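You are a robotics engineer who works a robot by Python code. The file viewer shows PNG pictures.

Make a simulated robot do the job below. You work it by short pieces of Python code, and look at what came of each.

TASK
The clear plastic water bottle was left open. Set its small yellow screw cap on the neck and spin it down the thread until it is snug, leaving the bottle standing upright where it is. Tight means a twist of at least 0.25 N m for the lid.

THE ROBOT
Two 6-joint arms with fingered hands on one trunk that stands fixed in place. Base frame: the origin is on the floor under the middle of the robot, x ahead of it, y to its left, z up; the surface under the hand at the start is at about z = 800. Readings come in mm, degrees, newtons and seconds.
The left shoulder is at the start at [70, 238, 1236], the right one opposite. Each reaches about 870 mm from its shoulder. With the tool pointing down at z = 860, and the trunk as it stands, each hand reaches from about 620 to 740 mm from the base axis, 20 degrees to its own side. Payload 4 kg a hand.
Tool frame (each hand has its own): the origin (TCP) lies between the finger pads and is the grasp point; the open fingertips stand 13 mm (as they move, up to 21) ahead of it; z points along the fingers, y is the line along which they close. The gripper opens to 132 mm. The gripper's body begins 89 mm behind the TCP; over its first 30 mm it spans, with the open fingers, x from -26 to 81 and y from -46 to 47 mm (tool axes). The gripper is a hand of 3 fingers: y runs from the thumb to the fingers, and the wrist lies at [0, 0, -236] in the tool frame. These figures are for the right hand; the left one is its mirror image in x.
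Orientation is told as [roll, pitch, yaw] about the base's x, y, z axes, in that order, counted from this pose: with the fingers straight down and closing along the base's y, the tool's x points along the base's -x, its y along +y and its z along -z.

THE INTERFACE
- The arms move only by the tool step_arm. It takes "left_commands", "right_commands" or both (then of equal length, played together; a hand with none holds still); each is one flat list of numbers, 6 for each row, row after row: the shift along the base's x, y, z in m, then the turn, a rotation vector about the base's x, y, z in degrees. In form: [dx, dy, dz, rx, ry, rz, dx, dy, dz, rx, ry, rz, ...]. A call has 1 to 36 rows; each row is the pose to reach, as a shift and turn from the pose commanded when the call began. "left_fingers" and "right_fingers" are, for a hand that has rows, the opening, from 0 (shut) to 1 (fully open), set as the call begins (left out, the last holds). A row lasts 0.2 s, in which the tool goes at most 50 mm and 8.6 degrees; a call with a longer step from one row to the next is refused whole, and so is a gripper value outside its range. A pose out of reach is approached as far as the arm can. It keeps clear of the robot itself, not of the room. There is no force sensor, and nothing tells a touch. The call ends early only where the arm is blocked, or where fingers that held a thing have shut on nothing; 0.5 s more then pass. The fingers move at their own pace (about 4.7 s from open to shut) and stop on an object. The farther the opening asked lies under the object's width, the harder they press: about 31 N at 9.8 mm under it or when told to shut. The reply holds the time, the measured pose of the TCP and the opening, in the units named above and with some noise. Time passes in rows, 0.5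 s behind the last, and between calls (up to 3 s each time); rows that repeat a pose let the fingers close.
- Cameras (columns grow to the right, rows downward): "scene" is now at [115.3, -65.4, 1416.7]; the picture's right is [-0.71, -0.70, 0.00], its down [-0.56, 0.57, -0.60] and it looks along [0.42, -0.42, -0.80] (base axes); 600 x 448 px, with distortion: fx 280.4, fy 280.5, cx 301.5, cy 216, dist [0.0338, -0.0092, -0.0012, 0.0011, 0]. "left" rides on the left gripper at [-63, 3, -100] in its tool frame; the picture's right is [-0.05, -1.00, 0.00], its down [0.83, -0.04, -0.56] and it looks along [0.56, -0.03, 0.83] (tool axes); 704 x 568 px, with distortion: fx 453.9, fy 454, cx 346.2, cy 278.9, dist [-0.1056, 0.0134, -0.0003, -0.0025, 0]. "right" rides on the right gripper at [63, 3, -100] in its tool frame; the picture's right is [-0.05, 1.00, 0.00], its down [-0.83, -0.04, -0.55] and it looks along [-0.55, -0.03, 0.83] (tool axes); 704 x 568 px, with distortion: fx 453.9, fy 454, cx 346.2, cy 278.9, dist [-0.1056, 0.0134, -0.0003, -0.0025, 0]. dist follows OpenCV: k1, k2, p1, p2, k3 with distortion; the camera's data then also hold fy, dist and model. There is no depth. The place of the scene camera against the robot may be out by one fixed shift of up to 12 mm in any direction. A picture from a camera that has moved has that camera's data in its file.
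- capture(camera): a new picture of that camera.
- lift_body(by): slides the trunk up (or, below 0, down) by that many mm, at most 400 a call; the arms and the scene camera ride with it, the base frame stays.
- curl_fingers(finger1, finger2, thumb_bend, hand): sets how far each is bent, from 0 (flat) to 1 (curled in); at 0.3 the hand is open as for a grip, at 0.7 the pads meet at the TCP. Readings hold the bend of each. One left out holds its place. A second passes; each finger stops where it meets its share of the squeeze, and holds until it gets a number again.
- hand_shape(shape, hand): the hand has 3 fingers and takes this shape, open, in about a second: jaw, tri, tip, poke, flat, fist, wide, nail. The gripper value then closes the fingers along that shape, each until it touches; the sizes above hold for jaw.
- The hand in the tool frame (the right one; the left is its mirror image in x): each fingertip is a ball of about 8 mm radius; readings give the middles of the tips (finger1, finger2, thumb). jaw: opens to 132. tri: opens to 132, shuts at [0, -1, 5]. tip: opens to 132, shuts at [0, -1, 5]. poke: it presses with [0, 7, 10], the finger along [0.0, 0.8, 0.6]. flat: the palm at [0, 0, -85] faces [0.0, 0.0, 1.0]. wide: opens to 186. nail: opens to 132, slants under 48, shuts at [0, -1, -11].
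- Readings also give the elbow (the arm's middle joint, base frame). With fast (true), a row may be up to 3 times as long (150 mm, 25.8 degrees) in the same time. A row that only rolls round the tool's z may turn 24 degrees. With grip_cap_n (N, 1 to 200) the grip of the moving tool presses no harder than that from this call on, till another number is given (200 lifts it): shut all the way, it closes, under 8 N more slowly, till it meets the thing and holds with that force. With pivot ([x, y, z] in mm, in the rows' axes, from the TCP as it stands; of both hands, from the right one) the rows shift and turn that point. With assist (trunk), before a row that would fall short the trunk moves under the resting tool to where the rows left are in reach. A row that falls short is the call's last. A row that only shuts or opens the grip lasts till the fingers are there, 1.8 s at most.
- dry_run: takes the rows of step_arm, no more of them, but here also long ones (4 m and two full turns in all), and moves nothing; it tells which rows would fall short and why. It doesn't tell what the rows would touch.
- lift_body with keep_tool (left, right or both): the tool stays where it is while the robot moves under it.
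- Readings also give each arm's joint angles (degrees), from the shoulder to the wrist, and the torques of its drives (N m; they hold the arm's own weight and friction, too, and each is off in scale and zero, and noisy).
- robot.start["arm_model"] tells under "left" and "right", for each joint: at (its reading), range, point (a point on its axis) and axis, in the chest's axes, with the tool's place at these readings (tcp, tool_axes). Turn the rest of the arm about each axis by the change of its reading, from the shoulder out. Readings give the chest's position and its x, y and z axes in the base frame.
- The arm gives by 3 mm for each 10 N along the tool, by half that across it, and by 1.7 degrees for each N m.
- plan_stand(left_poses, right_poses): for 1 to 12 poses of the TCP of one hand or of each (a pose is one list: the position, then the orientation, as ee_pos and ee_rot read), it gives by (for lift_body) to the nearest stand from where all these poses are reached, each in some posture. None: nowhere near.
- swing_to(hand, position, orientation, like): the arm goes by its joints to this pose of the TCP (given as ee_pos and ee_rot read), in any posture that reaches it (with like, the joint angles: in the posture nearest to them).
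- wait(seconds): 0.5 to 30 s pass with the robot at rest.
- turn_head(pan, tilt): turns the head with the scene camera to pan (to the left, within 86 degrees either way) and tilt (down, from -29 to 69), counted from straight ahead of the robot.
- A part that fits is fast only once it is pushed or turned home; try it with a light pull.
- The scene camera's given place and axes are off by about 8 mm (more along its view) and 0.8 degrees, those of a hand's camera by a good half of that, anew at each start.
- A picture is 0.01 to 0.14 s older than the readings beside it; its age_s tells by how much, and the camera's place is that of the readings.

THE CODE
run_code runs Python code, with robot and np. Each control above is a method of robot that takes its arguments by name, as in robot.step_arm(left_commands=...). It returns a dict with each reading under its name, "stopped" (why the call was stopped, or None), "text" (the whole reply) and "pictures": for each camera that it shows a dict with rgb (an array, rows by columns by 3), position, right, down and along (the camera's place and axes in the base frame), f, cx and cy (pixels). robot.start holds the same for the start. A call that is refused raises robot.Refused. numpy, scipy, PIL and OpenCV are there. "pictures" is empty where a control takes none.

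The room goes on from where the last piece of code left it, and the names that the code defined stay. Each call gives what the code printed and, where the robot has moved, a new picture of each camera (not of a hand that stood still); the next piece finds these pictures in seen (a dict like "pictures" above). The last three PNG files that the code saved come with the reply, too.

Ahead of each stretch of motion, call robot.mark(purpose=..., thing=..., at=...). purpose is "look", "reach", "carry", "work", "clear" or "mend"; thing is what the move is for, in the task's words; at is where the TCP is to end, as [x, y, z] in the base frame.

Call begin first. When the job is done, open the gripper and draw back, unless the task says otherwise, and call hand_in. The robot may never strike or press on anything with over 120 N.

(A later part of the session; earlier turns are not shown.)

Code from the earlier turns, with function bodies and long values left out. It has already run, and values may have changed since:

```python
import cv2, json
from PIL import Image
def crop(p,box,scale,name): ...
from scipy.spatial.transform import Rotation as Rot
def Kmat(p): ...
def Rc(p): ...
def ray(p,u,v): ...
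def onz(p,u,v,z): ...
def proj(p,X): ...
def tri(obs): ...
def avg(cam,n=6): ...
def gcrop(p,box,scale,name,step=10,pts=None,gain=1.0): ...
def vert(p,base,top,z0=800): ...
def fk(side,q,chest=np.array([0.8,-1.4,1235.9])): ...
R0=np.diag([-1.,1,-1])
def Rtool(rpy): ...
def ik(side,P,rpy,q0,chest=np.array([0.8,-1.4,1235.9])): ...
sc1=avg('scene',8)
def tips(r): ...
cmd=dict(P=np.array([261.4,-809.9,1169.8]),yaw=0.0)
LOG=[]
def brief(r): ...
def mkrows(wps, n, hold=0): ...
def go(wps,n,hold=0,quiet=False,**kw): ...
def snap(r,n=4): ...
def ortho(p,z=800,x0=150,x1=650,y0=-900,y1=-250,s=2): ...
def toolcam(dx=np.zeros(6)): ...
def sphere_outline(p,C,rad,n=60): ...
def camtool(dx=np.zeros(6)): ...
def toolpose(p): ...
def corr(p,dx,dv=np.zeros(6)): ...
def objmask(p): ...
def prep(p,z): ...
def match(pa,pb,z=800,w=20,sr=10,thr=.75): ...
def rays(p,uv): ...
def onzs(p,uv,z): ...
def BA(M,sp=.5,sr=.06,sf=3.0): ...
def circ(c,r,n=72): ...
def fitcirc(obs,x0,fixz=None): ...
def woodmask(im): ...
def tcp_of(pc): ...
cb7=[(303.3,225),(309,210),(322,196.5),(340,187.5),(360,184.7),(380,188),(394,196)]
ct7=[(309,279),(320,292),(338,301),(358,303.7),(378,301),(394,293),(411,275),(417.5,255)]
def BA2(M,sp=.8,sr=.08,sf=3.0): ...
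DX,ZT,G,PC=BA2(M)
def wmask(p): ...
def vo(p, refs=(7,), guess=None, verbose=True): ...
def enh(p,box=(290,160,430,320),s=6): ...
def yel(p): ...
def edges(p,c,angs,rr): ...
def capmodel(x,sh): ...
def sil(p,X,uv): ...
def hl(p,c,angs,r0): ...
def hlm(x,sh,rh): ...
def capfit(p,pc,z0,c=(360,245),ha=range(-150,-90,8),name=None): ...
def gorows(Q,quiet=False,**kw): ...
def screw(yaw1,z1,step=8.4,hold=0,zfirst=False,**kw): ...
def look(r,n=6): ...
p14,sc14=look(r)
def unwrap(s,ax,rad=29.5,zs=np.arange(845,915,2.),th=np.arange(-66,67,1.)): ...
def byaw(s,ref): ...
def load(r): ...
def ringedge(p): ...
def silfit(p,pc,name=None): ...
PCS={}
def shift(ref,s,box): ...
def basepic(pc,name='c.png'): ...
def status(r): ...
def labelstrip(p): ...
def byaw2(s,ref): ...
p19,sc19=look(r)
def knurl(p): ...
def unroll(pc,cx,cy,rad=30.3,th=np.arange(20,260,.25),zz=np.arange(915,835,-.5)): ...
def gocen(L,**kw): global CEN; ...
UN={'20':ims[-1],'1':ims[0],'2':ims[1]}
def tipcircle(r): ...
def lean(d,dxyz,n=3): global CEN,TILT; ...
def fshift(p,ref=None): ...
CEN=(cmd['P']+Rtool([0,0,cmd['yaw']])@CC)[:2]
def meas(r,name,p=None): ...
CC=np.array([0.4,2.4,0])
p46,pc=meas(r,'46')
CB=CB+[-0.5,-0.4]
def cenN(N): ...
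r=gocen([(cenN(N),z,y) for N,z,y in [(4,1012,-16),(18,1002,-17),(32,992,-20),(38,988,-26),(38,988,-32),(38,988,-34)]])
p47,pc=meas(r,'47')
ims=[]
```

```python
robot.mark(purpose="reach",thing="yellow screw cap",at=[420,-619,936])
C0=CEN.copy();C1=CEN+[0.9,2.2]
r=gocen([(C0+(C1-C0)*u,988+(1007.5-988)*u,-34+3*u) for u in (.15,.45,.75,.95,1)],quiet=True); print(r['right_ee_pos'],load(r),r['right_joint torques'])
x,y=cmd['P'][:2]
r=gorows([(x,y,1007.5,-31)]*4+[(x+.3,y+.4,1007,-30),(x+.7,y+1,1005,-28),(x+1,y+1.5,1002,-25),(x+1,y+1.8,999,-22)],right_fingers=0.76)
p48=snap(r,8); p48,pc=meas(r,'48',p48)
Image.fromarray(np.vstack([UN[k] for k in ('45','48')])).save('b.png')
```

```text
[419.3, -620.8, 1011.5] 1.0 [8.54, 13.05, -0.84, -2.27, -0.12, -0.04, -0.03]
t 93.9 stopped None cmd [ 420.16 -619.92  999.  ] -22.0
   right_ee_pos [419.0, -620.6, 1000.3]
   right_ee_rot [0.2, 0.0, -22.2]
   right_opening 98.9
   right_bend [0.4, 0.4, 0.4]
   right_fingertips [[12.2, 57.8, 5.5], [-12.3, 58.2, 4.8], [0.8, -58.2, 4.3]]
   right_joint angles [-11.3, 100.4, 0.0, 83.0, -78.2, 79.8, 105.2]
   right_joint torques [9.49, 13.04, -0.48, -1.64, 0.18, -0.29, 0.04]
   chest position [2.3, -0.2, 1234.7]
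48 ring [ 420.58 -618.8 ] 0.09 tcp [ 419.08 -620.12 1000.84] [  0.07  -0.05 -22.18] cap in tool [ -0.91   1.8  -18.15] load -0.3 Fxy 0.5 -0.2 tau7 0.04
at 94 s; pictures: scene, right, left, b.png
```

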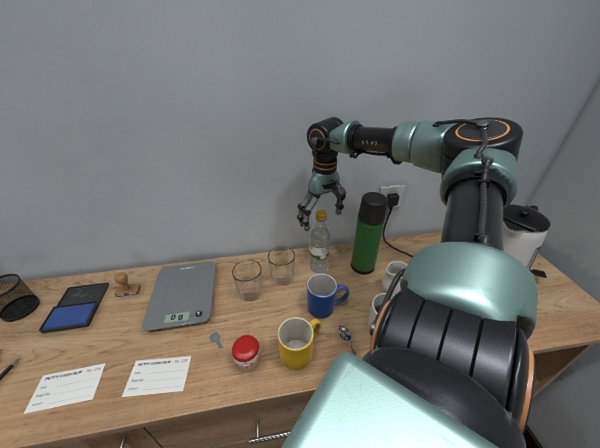

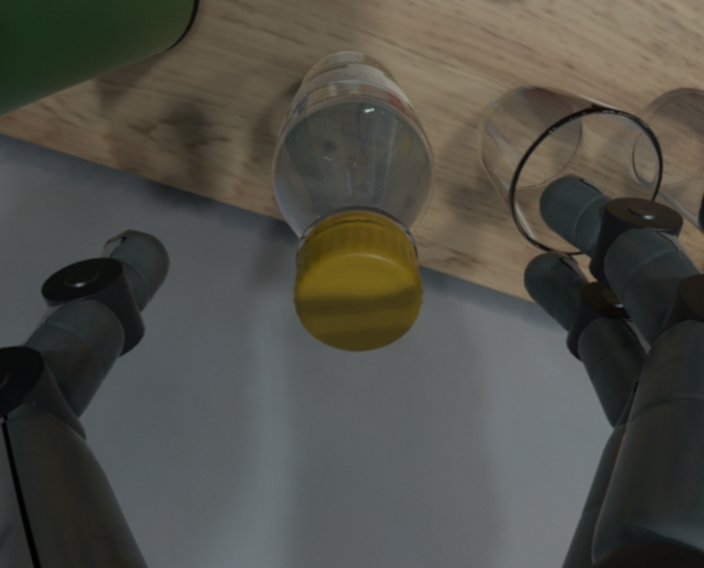

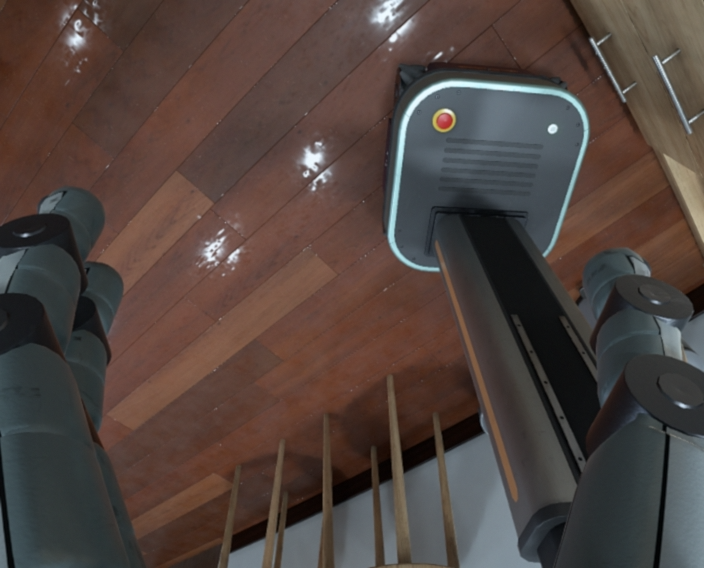

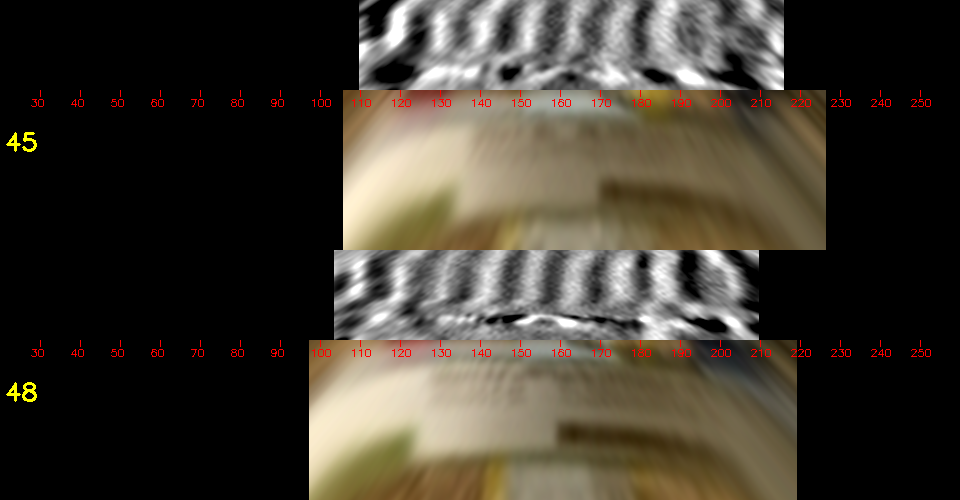

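```python
def meas2(r,name,c0=(420.6,-618.8)):
    p=snap(r,6); t=r['right_joint torques']
    try: pc=vo(p,(0,1,2,7),verbose=False)
    except Exception: pc=corr(p,DX); print('no vo')
    PCS[name]=pc; P,R=tcp_of(pc)
    print(name,'tcp',P,'palm',P+R@[0,0,-85],Rot.from_matrix(R@R0).as_euler('xyz',degrees=True),'read',r['right_ee_pos'],r['right_ee_rot'],'load',load(r),'t5,t6,t7',t[4:])
    u=unroll(pc,*c0); cv2.putText(u,name,(5,60),0,.8,(255,255,0),2); UN[name]=u; return p,pc
r=go([(421.3,-619.2,938,-15)],7,quiet=True)
p49,pc=meas2(r,'49'); P,R=tcp_of(pc); e=np.array([420.6,-618.8])-(P+R@[0,0,-85])[:2]; print(e)
robot.mark(purpose="work",thing="yellow screw cap",at=[420,-619,934])
if abs(load(r))<4 and np.abs(e).max()<3:
    x,y=cmd['P'][:2]+e*0.8
    r=gorows([(x,y,z,-15) for z in (936.5,934,931,928,926)],quiet=True)
    p50,pc=meas2(r,'50')
s=avg('scene',6); gcrop(s,(285,175,375,290),8,'a.png',gain=1.4)
```

```text
49 tcp [ 420.03 -619.52  939.52] palm [ 419.78 -619.55 1024.52] [  0.06  -0.15 -15.04] read [420.2, -620.3, 938.2] [0.2, -0.1, -15.1] load 1.7 t5,t6,t7 [0.21, -0.13, -0.03]
[0.82 0.75]
50 tcp [ 420.25 -619.43  928.12] palm [ 419.85 -619.57 1013.12] [  0.16  -0.24 -15.03] read [421.1, -618.8, 927.2] [0.1, -0.1, -15.1] load 2.2 t5,t6,t7 [0.18, -0.17, 0.04]
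at 97 s; pictures: scene, right, a.png
```

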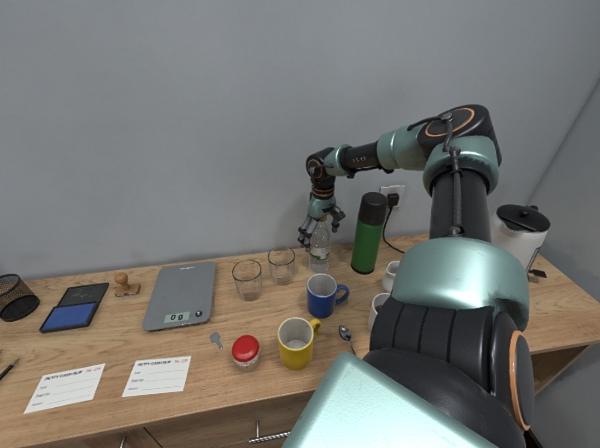

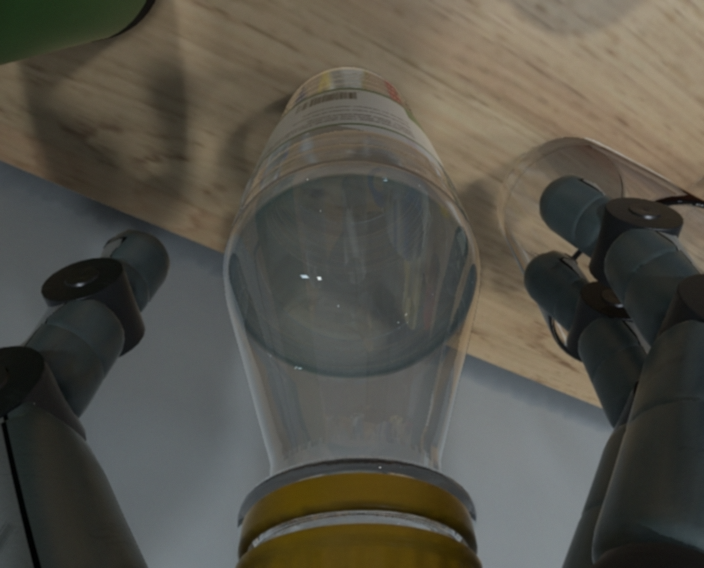

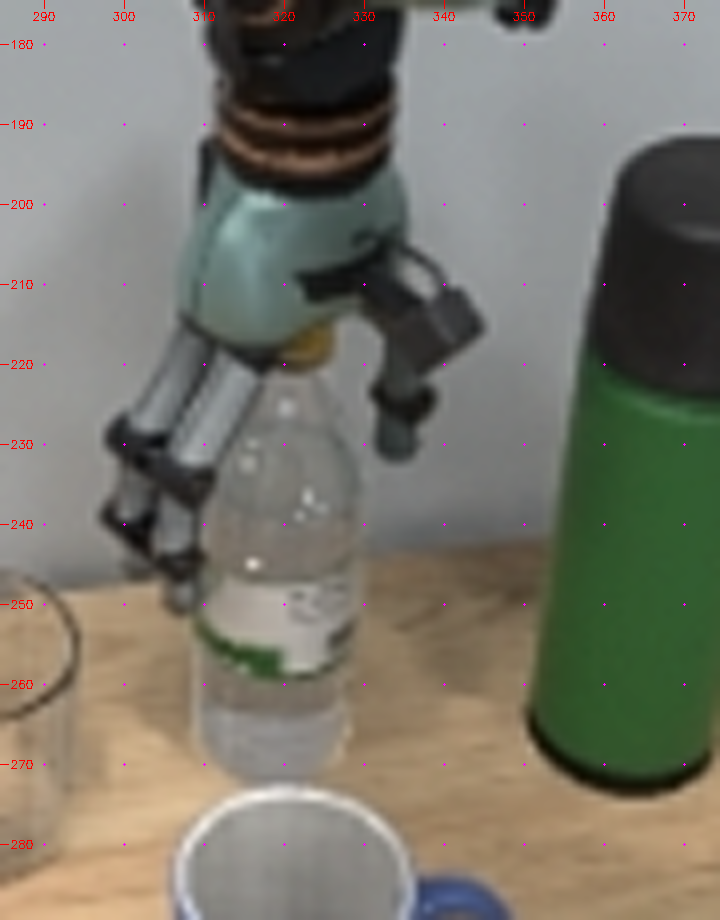

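```python
x,y=cmd['P'][:2]+[0.3,0.2]
r=gorows([(x,y,z,-15) for z in (924,921,918.5,917)],quiet=True)
p51,pc=meas2(r,'51'); brief(r)
def cappic(p,pc,name='a.png',c=(420.6,-618.8)):
    gcrop(p,(200,30,520,568),2,name,step=20,gain=1.6,pts=np.vstack([proj(pc,circ([c[0],c[1],G[2]],15.85)),proj(pc,circ([c[0],c[1],810],31.3))]))
cappic(p51,pc); cappic(p50,PCS['50'],'b.png')
```

```text
51 tcp [ 421.38 -617.82  925.85] palm [ 420.74 -617.9  1010.84] [  0.17  -0.41 -14.99] read [421.9, -617.3, 925.5] [0.2, -0.4, -15.0] load 14.0 t5,t6,t7 [0.6, -0.45, -0.04]
t 98.1 stopped None cmd [ 422.25 -618.4   917.  ] -15.0
   right_ee_pos [421.9, -617.3, 925.5]
   right_ee_rot [0.2, -0.4, -15.0]
   right_opening 98.9
   right_bend [0.4, 0.4, 0.4]
   right_fingertips [[12.2, 57.8, 5.5], [-12.3, 58.2, 4.8], [0.8, -58.2, 4.3]]
   right_joint angles [-31.8, 107.6, 0.0, 80.9, -67.2, 61.0, 95.0]
   right_joint torques [5.21, 6.77, -0.99, -1.02, 0.6, -0.45, -0.04]
   chest position [1.1, 0.8, 1235.2]
at 98 s; pictures: scene, a.png, b.png
```

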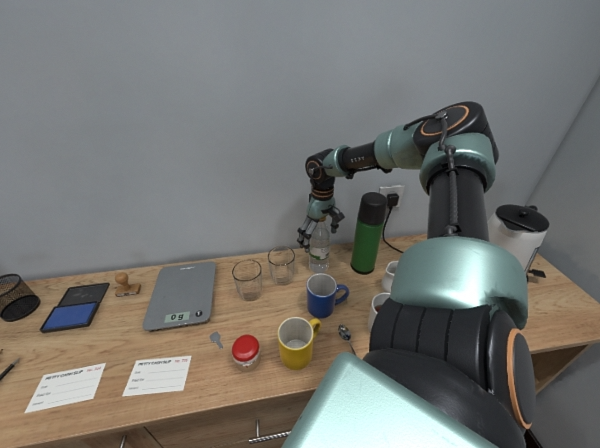

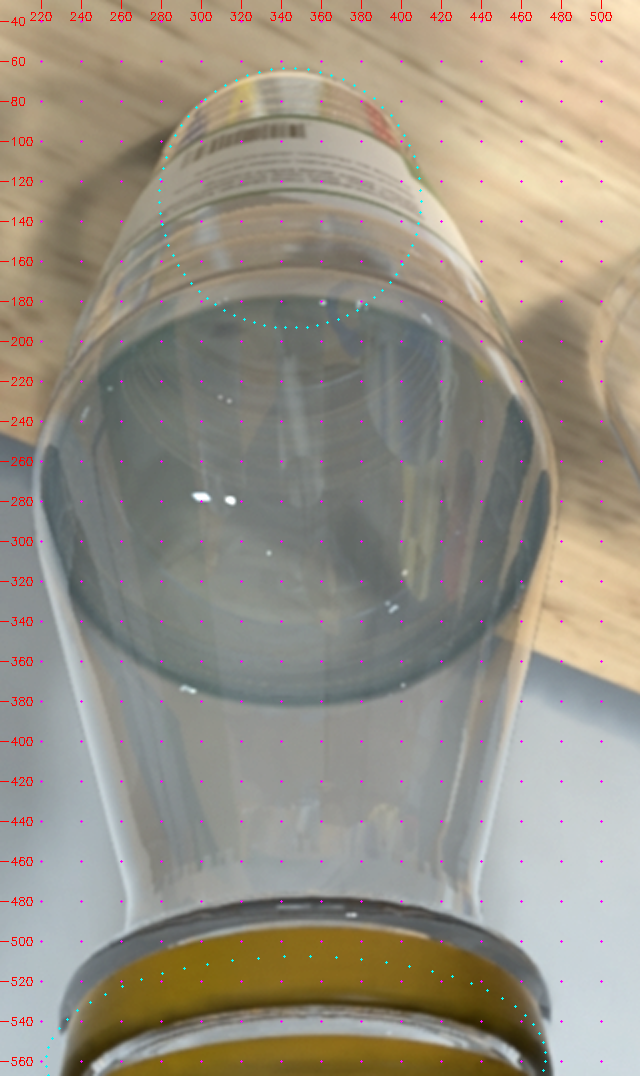

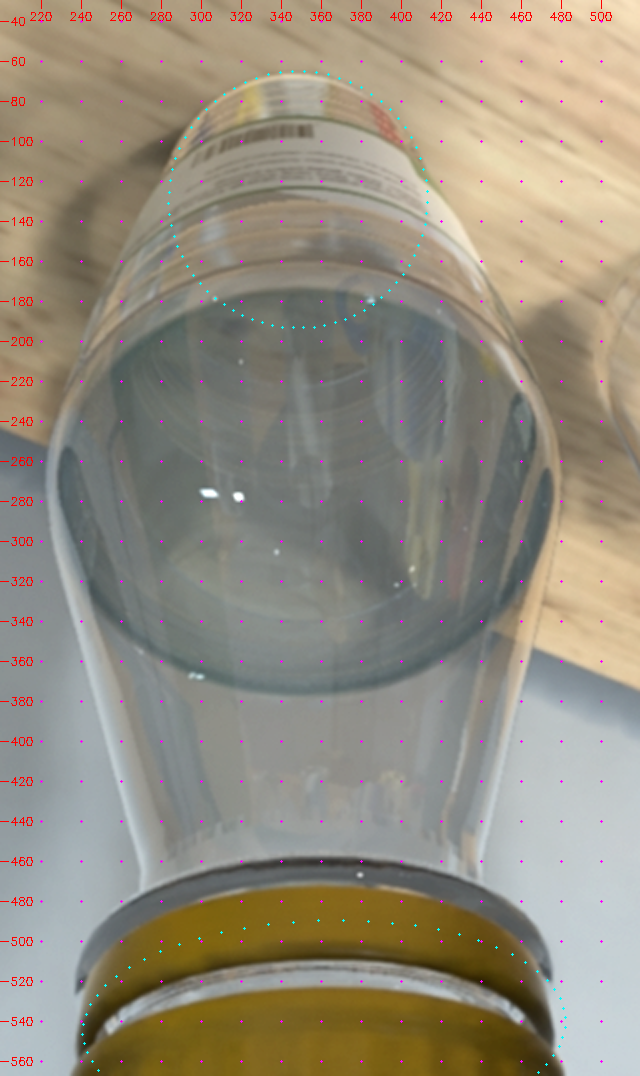

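```python
def palm(d,rv,n=4,hold=0):
    # shift d and turn rv about the middle of the palm, 93 mm above the TCP
    rows=[];h=np.array([0,0,93.])
    for i in list(range(1,n+1))+[n]*hold:
        u=i/n; q=np.array(rv,float)*u; t=np.array(d,float)*u+h-Rot.from_rotvec(np.radians(q)).apply(h); rows+=[float(v) for v in np.r_[t/1000,q]]
    r=robot.step_arm(right_commands=rows)
    if r['stopped']: print('STOPPED',r['text'])
    else: cmd['P']=cmd['P']+t; cmd['yaw']+=rv[2]
    LOG.append((cmd['P'].copy(),cmd['yaw'],{k:v for k,v in r.items() if k!='pictures'})); return r
r=palm([-0.6,-1.7,-10],[-0.1,0.55,0])
p52,pc=meas2(r,'52'); print('cap in hand',shift(p51,p52,(225,470,480,555)))
if r['stopped'] is None:
    P,R=tcp_of(pc); e=np.array([420.3,-618.9])-(P+R@[0,0,-93])[:2]; rv=np.degrees(np.cross(-R[:,2],[0,0,1])); print(e,rv)
    r=palm([0.7*e[0],0.7*e[1]-0.3,-10],[rv[0],rv[1]+0.3,0])
    p53,pc=meas2(r,'53'); print('cap in hand',shift(p51,p53,(225,470,480,555)))
    cappic(p53,pc)
```

```text
52 tcp [ 420.35 -619.4   925.21] palm [ 420.04 -618.97 1010.2 ] [ -0.23  -0.28 -14.89] read [420.7, -618.9, 923.2] [-0.2, -0.1, -15.0] load 29.3 t5,t6,t7 [0.61, -0.1, 0.02]
cap in hand [1.01 5.26]
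[0.29 0.03] [ 0.29  0.21 -0.  ]
53 tcp [ 420.46 -619.69  924.9 ] palm [ 420.31 -619.03 1009.89] [ -0.4   -0.21 -14.8 ] read [420.8, -619.2, 922.7] [-0.5, -0.3, -14.8] load 45.0 t5,t6,t7 [0.7, -0.34, 0.01]
cap in hand [1.02 8.46]
at 100 s; pictures: scene, left, a.png
```

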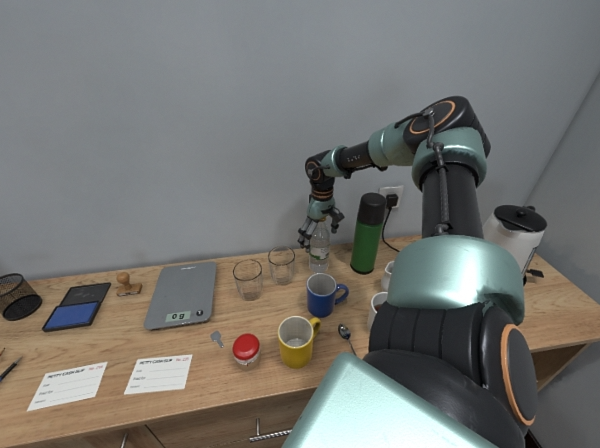

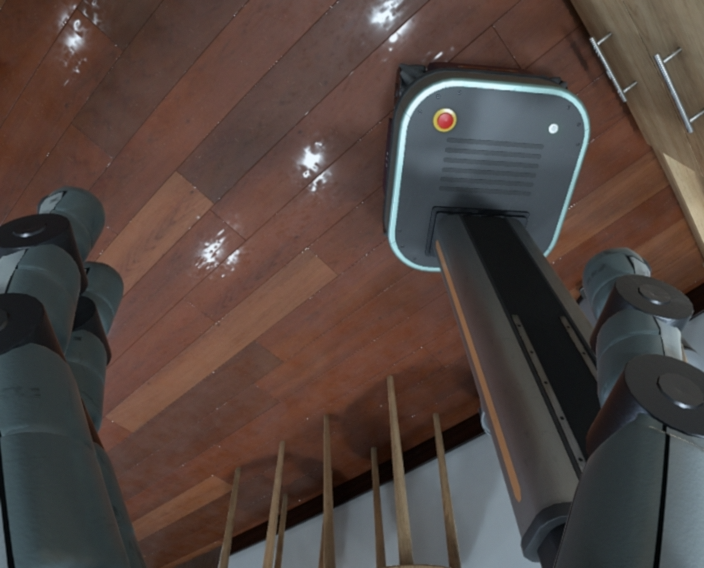

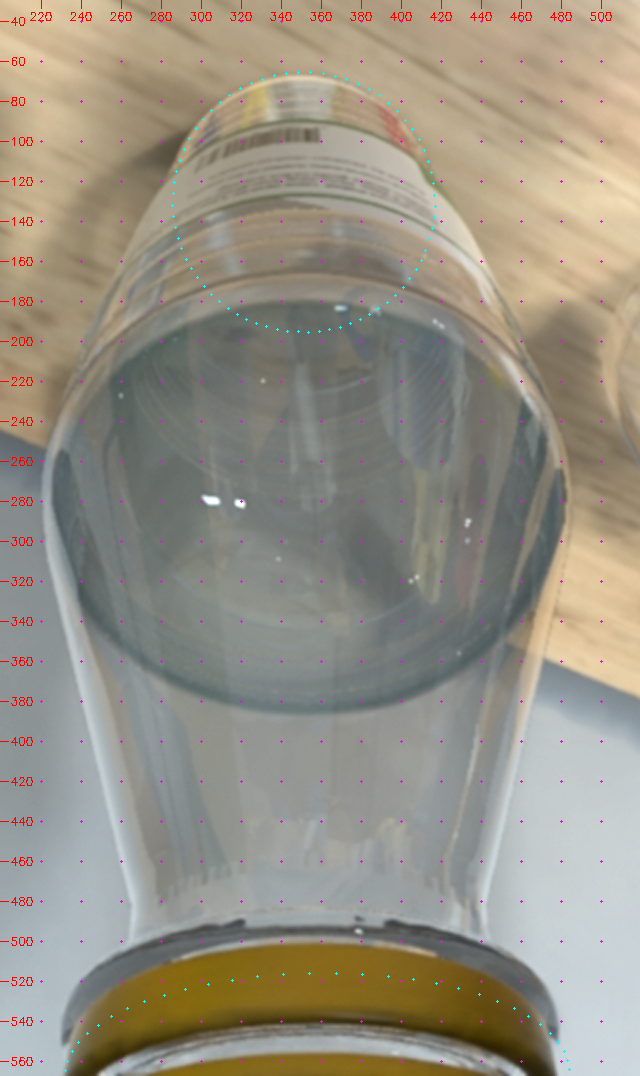

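```python
names=['53'];PP=[p53]
for i,(d,rv) in enumerate([([0,-0.5,-6],[0.5,0.35,-3]),([0,0,0],[0,0,-5]),([0,0,0],[0,0,-5])]):
    r=palm(d,rv,n=3); n='v%d'%i; p,pc=meas2(r,n); names.append(n); PP.append(p)
    dd=shift(p53,p,(225,478,480,555)); print('   cap in hand',dd)
    if r['stopped'] or np.abs(dd).max()>7.5 or r['right_joint torques'][6]>0.5: break
cappic(p,pc)
Image.fromarray(np.vstack([UN[k] for k in names])).save('b.png')
```

```text
STOPPED t: 101.7
left_ee_pos: [315.2, 325.0, 1099.8]
left_ee_rot: [0.0, 0.1, 0.1]
left_opening: 132.2
left_shape: jaw
left_bend: [0.3, 0.3, 0.3]
left_fingertips: [[-12.3, 73.6, 4.1], [12.0, 73.4, 5.3], [0.1, -75.0, 3.4]]
left_joint angles: [11.9, 118.8, 0.0, 139.3, -61.5, 77.1, -47.1]
left_joint torques: [5.42, 8.65, 0.14, -3.28, -0.21, 0.08, 0.12]
left_elbow: [68.0, 521.1, 1389.5]
right_ee_pos: [428.1, -624.9, 925.7]
right_ee_rot: [0.3, 0.2, -17.1]
right_opening: 98.9
right_shape: jaw
right_bend: [0.4, 0.4, 0.4]
right_fingertips: [[12.2, 57.8, 5.5], [-12.3, 58.2, 4.8], [0.8, -58.2, 4.3]]
right_joint angles: [-35.8, 111.2, 0.0, 77.9, -61.2, 59.4, 93.8]
right_joint torques: [4.79, 6.8, -0.84, -1.27, 0.34, -0.55, 0.11]
right_elbow: [162.2, -536.8, 1310.8]
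right joints allow a turn about the tool's z of: [70.0, -260.0]
trunk travel left (down, up): [-681.0, 259.0]
chest position: [0.5, 0.1, 1234.6]
chest axes: [[1.0, 0.0001, -0.0007], [-0.0001, 1.0, -0.0003], [0.0007, 0.0003, 1.0]]
head pan, tilt: [-55.1, 36.0]
stopped in row 3 (right hand): the arm was blocked; the commanded pose is now the measured one
v0 tcp [ 426.51 -621.86  926.38] palm [ 426.52 -622.08 1011.38] [  0.14   0.05 -17.02] read [428.1, -624.9, 925.7] [0.3, 0.2, -17.1] load 14.6 t5,t6,t7 [0.34, -0.55, 0.11]
   cap in hand [  1.04 -10.  ]
at 102 s; pictures: scene, right, left, a.png, b.png
```

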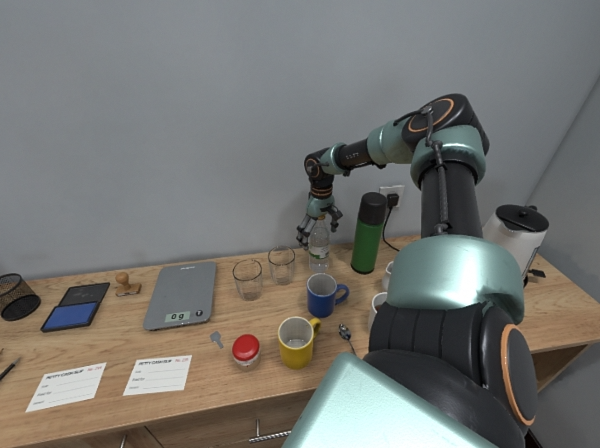

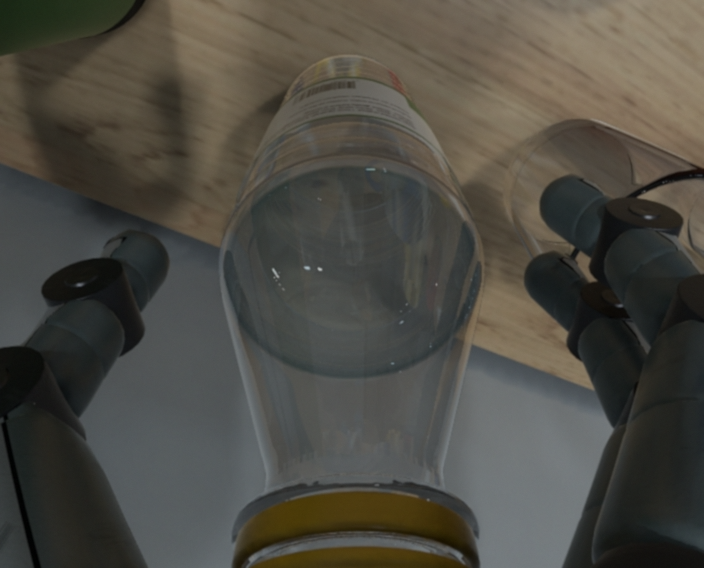

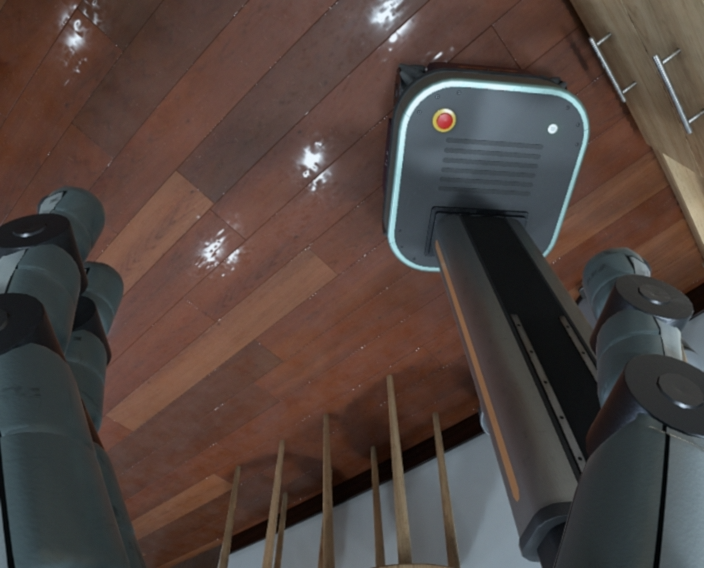

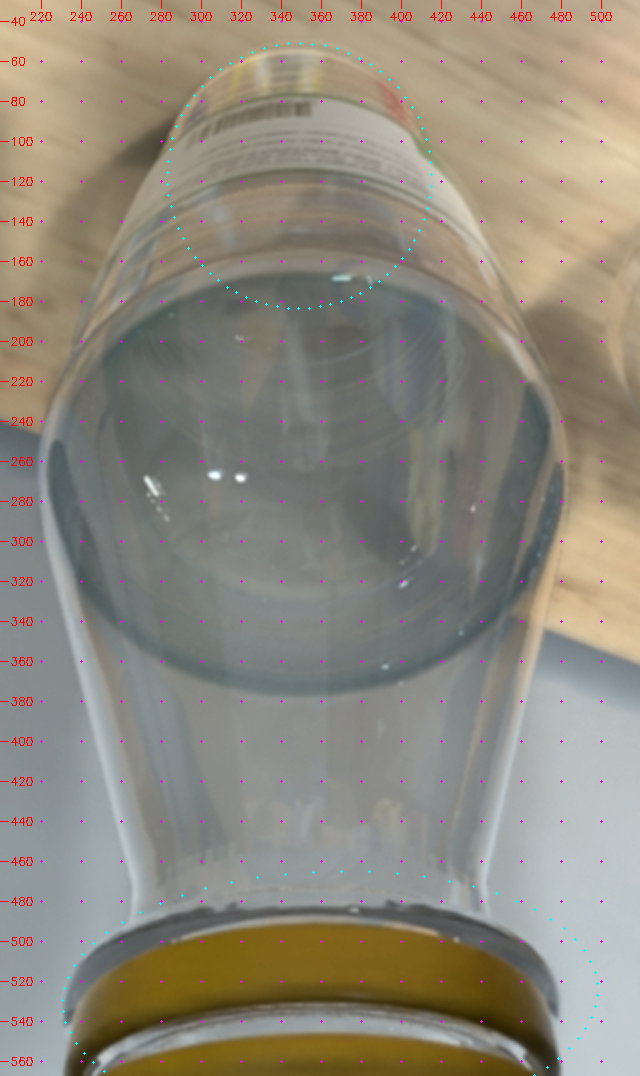

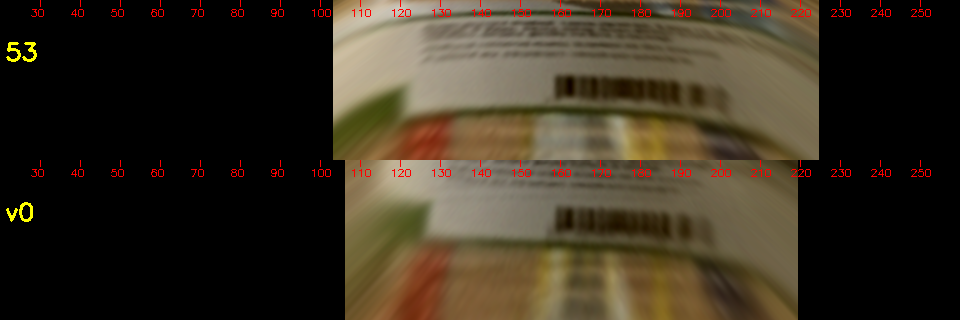

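```python
p=avg('right',6); pc=vo(p,(0,1,2,7)); P,R=tcp_of(pc); print(toolpose(p)[0])
e=np.array([420.3,-618.9])-(P+R@[0,0,-93])[:2]; rv=np.degrees(np.cross(-R[:,2],[0,0,1])); print(e,rv)
cmd['P']=P.copy(); cmd['yaw']=-17.0
robot.mark(purpose="mend",thing="water bottle",at=[420,-619,926])
r=palm([e[0],e[1],0],[rv[0],rv[1],0],n=4,hold=1)
p54,pc=meas2(r,'54'); brief(r); print('cap in hand',shift(p51,p54,(225,470,480,555)))
cappic(p54,pc)
```

```text
VO n 74 tcp [ 426.27 -621.65  926.22] rpy [  0.15   0.05 -17.02] cap bottom [ 426.5  -619.3   914.44]
[ 426.87 -621.65  926.45]
[-5.97  3.01] [-0.16 -0.    0.  ]
54 tcp [ 420.25 -619.11  925.63] palm [ 420.07 -619.   1010.63] [ -0.04  -0.13 -17.02] read [419.8, -619.2, 924.9] [0.0, 0.0, -17.1] load 14.2 t5,t6,t7 [0.13, -0.29, -0.02]
t 102.9 stopped None cmd [ 420.3  -618.9   926.22] -17.0
   right_ee_pos [419.8, -619.2, 924.9]
   right_ee_rot [0.0, 0.0, -17.1]
   right_opening 98.9
   right_bend [0.4, 0.4, 0.4]
   right_fingertips [[12.2, 57.8, 5.5], [-12.3, 58.2, 4.8], [0.8, -58.2, 4.3]]
   right_joint angles [-32.7, 108.2, 0.0, 80.2, -66.1, 60.8, 96.3]
   right_joint torques [4.39, 7.51, -1.58, -1.62, 0.13, -0.29, -0.02]
   chest position [-0.8, 0.9, 1235.9]
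cap in hand [ 3.05 -1.39]
at 103 s; pictures: scene, right, a.png
```

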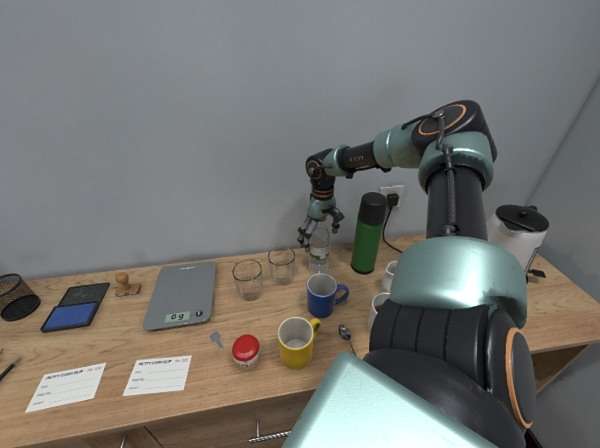

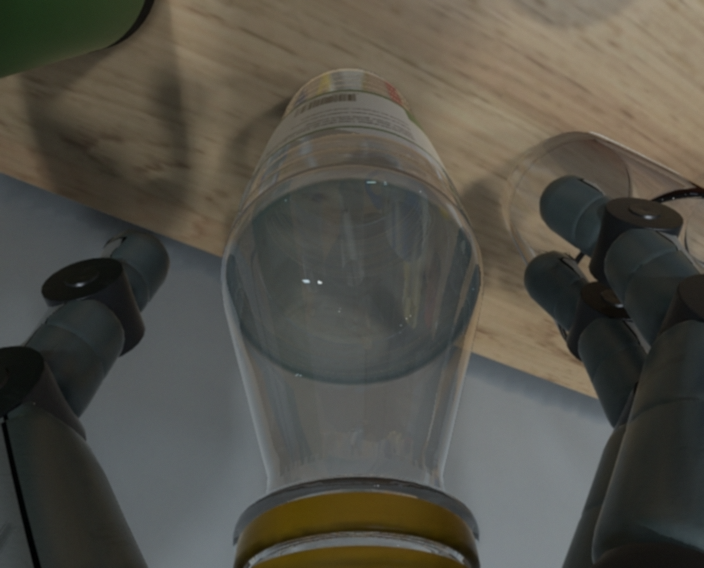

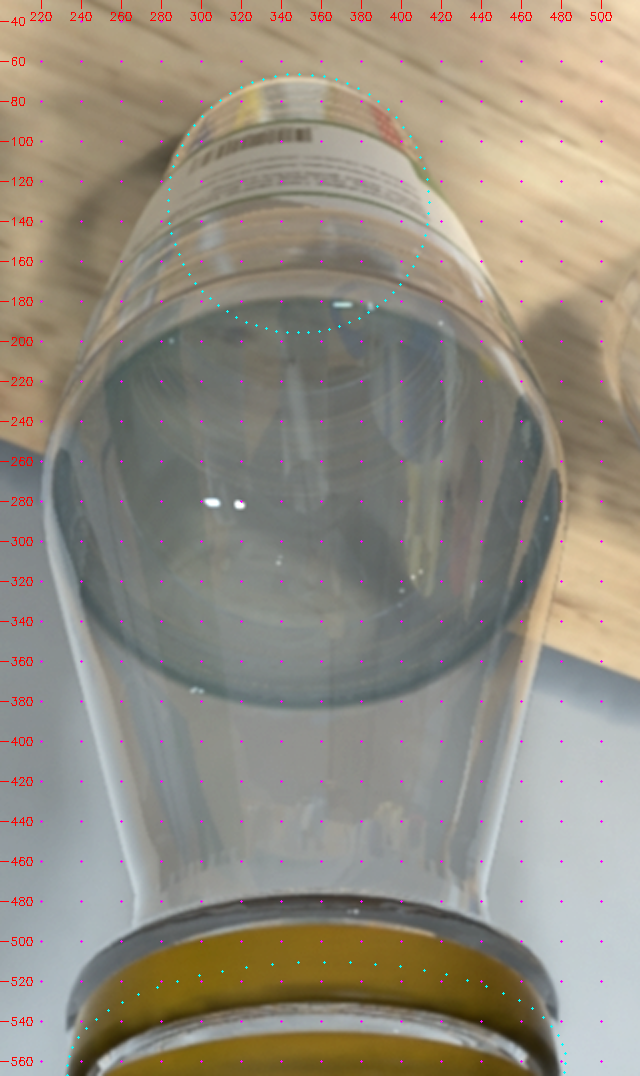

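```python
robot.mark(purpose="work",thing="yellow screw cap",at=[420,-619,925])
r=palm([0,-0.7,-18],[0.68,0.9,0],n=5)
p55,pc=meas2(r,'55'); names=['55']; p=p55
if r['stopped'] is None:
    for i in range(3):
        r=palm([0,0,0],[0,0,-5],n=2); n='w%d'%i; p,pc=meas2(r,n); names.append(n); PP.append(p)
        dd=shift(p55,p,(225,478,480,555)); print('   cap in hand',dd)
        if r['stopped'] or np.abs(dd).max()>9 or r['right_joint torques'][6]>0.55: break
cappic(p,pc)
Image.fromarray(np.vstack([UN[k] for k in names])).save('b.png')
```

```text
55 tcp [ 420.14 -619.52  924.65] palm [ 420.51 -619.27 1009.65] [ -0.23   0.19 -16.91] read [419.8, -619.0, 924.1] [-0.3, 0.3, -17.0] load 42.7 t5,t6,t7 [0.17, -0.79, 0.05]
w0 tcp [ 421.55 -619.25  924.73] palm [ 421.65 -618.89 1009.73] [ -0.25  -0.02 -21.35] read [422.2, -619.3, 924.0] [-0.1, 0.1, -21.4] load 41.9 t5,t6,t7 [0.06, -0.91, 0.32]
   cap in hand [ 0.57 -1.17]
w1 tcp [ 421.92 -619.58  924.68] palm [ 422.   -619.43 1009.68] [ -0.11   0.01 -26.33] read [422.6, -619.1, 923.9] [-0.1, 0.0, -26.4] load 42.8 t5,t6,t7 [0.22, -0.66, 0.39]
   cap in hand [ 0.3  -0.79]
w2 tcp [ 421.73 -619.05  924.77] palm [ 421.77 -619.13 1009.77] [  0.03   0.05 -31.05] read [422.1, -617.5, 924.6] [0.0, 0.1, -31.1] load 45.1 t5,t6,t7 [0.58, 0.03, 0.42]
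   cap in hand [0.03 0.23]
at 107 s; pictures: scene, right, left, a.png, b.png
```

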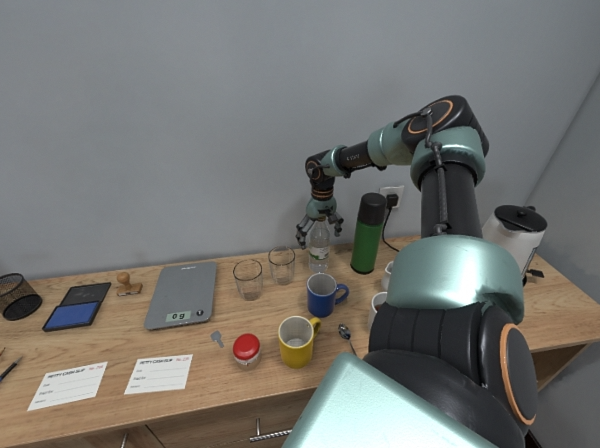

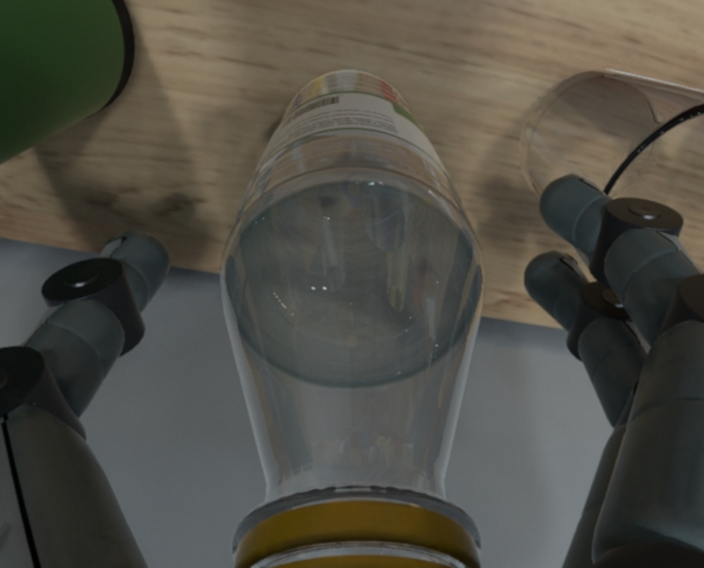

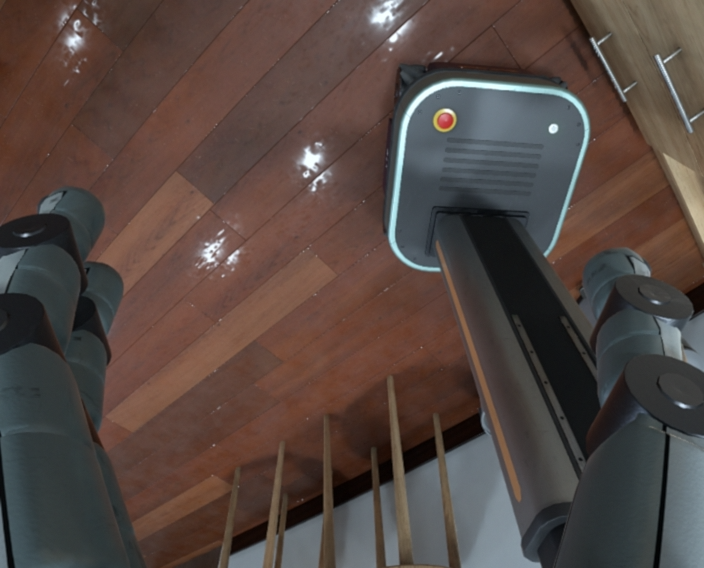

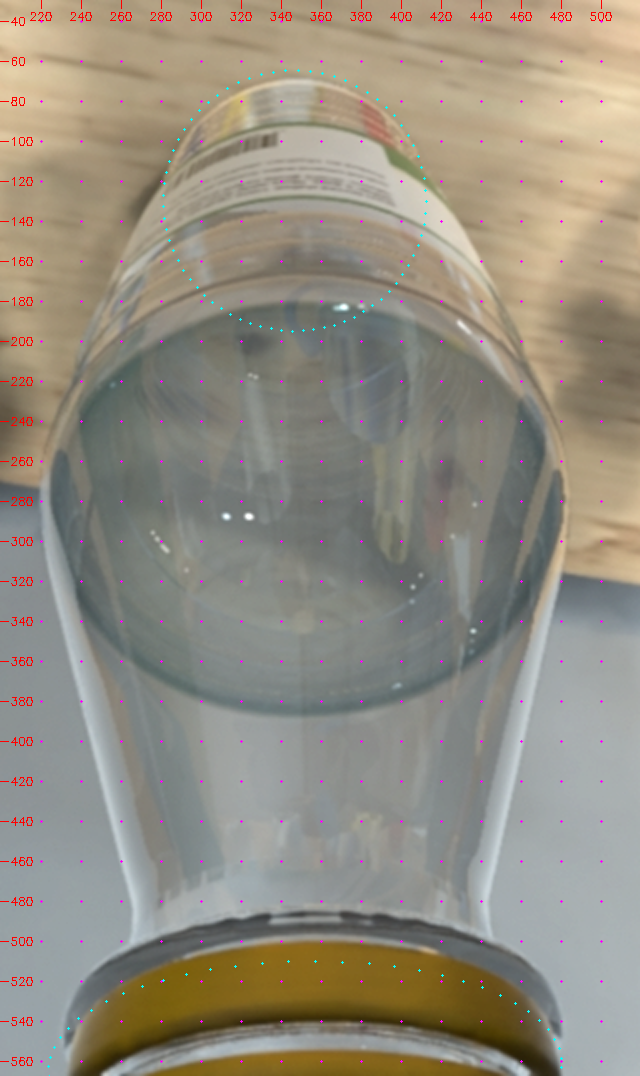

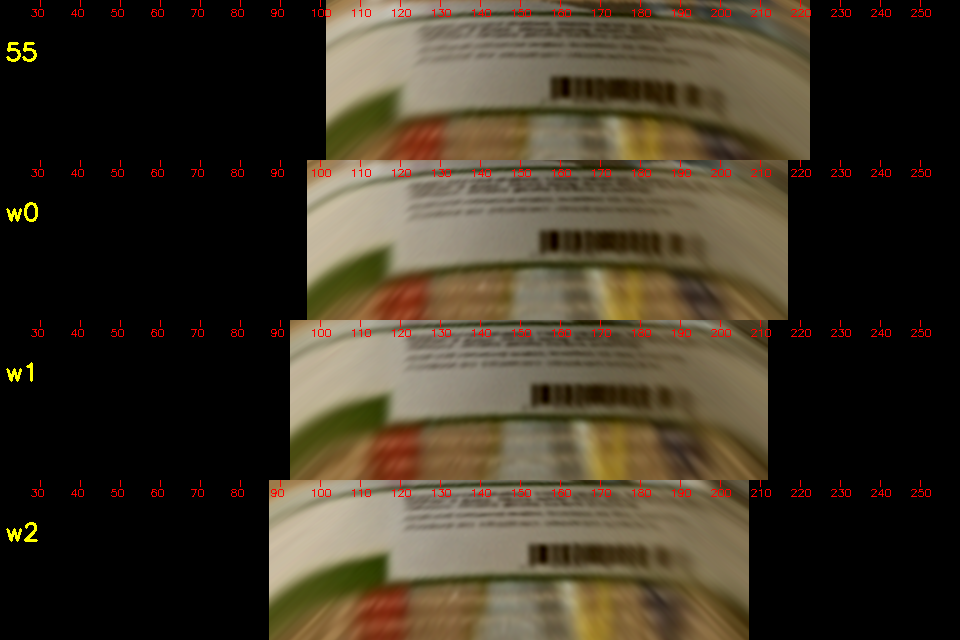

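```python
r=palm([0.3,-0.2,0],[0,0,-4],n=2); p,pc=meas2(r,'w3'); print('   cap in hand',shift(p55,p,(225,478,480,555)))
robot.mark(purpose="clear",thing="yellow screw cap",at=[422,-619,1060])
if r['stopped'] is None:
    rv=Rot.from_euler('z',-19,degrees=True).apply([-0.68,-0.9,0])
    r=palm([0,0.7,18],[rv[0],rv[1],1.5],n=4); p,pc=meas2(r,'x0')
    r=palm([0,0.8,16],[0,0,0],n=4); p,pc=meas2(r,'x1')
cappic(p,pc)
```

```text
w3 tcp [ 422.5  -619.58  924.56] palm [ 422.85 -619.78 1009.56] [ -0.02   0.27 -35.46] read [422.6, -617.8, 924.7] [0.0, 0.3, -35.4] load 44.0 t5,t6,t7 [0.38, -0.07, 0.38]
   cap in hand [ 0.5  -0.33]
x0 tcp [ 421.14 -620.76  925.8 ] palm [ 421.66 -620.37 1010.8 ] [ -0.42   0.14 -34.49] read [421.0, -621.2, 924.1] [-0.5, 0.2, -34.5] load 14.8 t5,t6,t7 [0.2, 0.1, 0.1]
x1 tcp [ 419.78 -620.64  933.93] palm [ 420.03 -621.03 1018.93] [  0.12   0.29 -34.52] read [420.6, -621.0, 933.1] [0.1, 0.2, -34.6] load 2.1 t5,t6,t7 [0.24, -0.31, -0.02]
at 110 s; pictures: scene, right, left, a.png
```

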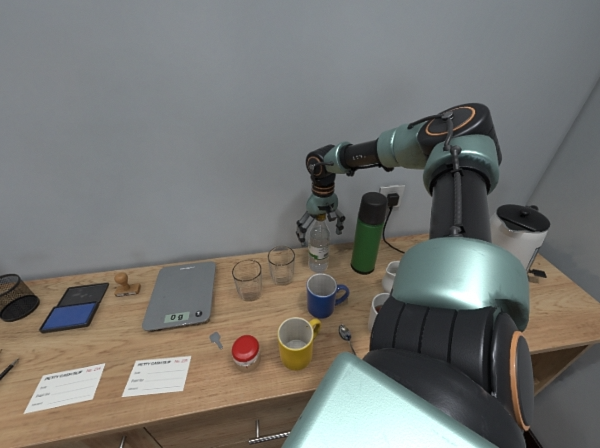

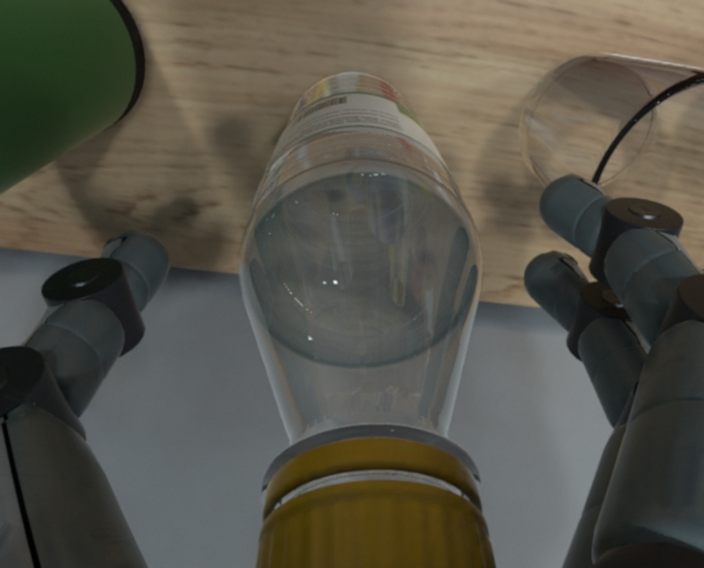

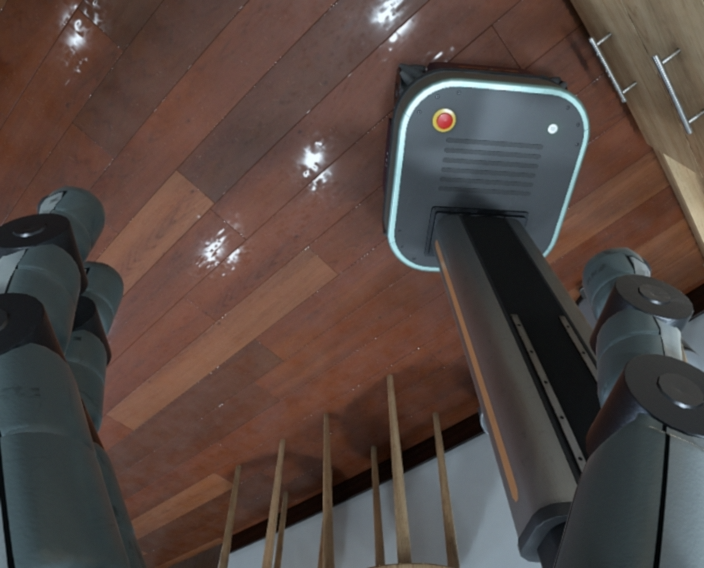

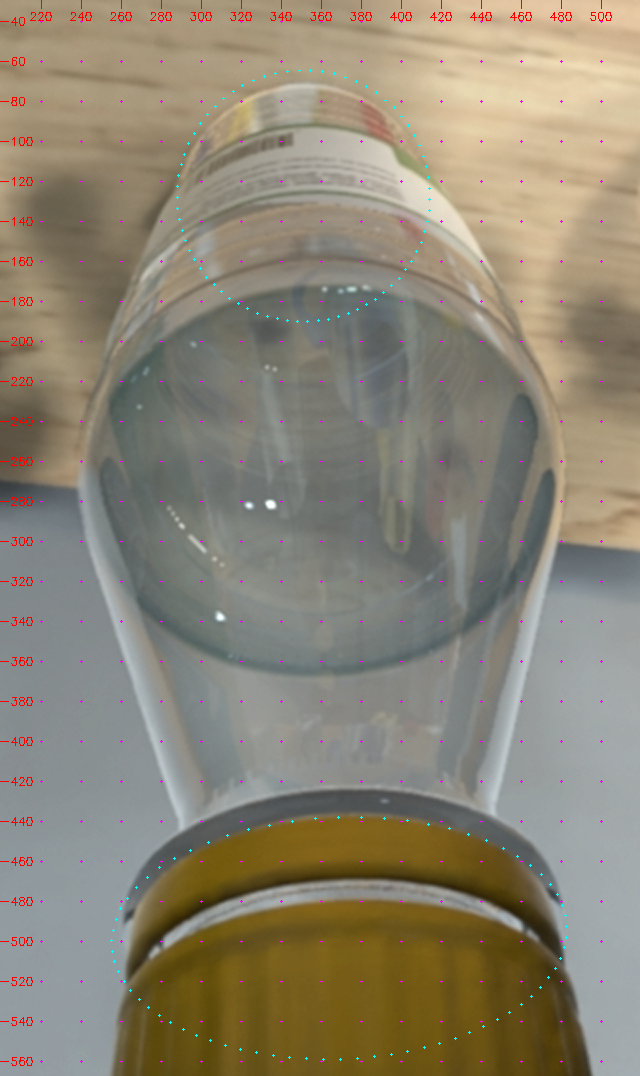

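```python
cmd['P']=np.array([420.5,-621,932.]); cmd['yaw']=-34.5
robot.mark(purpose="clear",thing="water bottle",at=[420,-615,1110])
r=go([(421,-621,1030,-34.5),(420,-615,1110,-34.5)],9)
pf=snap(r,8); sf=avg('scene',8); pc=vo(pf,(0,1,2,7))
for n,b in dict(blue=(304,274,350,318),yellow=(276,318,322,370),gl1=(230,257,263,302),gl2=(266,244,297,286),thermos=(350,225,385,275),timer=(229,334,262,370),bottle=(308,226,334,246)).items(): print(n,shift(sc1,sf,b))
Y=yel(pf)[90:200,300:420]; m=Y>0.6*Y.max(); yy,xx=np.nonzero(m); print('cap',onz(pc,xx.mean()+300,yy.mean()+90,1012))
Image.fromarray(np.hstack([cv2.resize(np.clip(q['rgb'][150:380,225:400]*1.3,0,255).astype(np.uint8),None,fx=3.5,fy=3.5,interpolation=cv2.INTER_CUBIC) for q in (sc1,sf)])).save('a.png')
Image.fromarray(np.vstack([UN['2'],unroll(pc,422.8,-620.3)])).save('b.png')
```

```text
t 112.0 stopped None cmd [ 420. -615. 1110.] -34.5
   right_ee_pos [419.1, -614.5, 1111.9]
   right_ee_rot [0.1, 0.2, -34.6]
   right_opening 98.9
   right_bend [0.4, 0.4, 0.4]
   right_fingertips [[12.2, 57.8, 5.5], [-12.3, 58.2, 4.8], [0.8, -58.2, 4.3]]
   right_joint angles [-5.7, 111.4, 0.0, 79.8, -67.8, 88.3, 115.1]
   right_joint torques [9.44, 13.08, -0.69, -2.35, 0.3, -0.18, 0.12]
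   chest position [1.2, -1.2, 1235.3]
VO n 138 tcp [ 418.96 -615.07 1112.8 ] rpy [  0.03   0.24 -34.59] cap bottom [ 419.84 -612.9  1101.01]
blue [0.16 0.07]
yellow [0.22 0.02]
gl1 [ 0.19 -0.01]
gl2 [0.16 0.03]
thermos [-0.07 -0.18]
timer [ 0.23 -0.02]
bottle [-2.27 -0.28]
cap [ 422.98 -619.2  1012.  ]
at 112 s; pictures: scene, right, a.png, b.png
```

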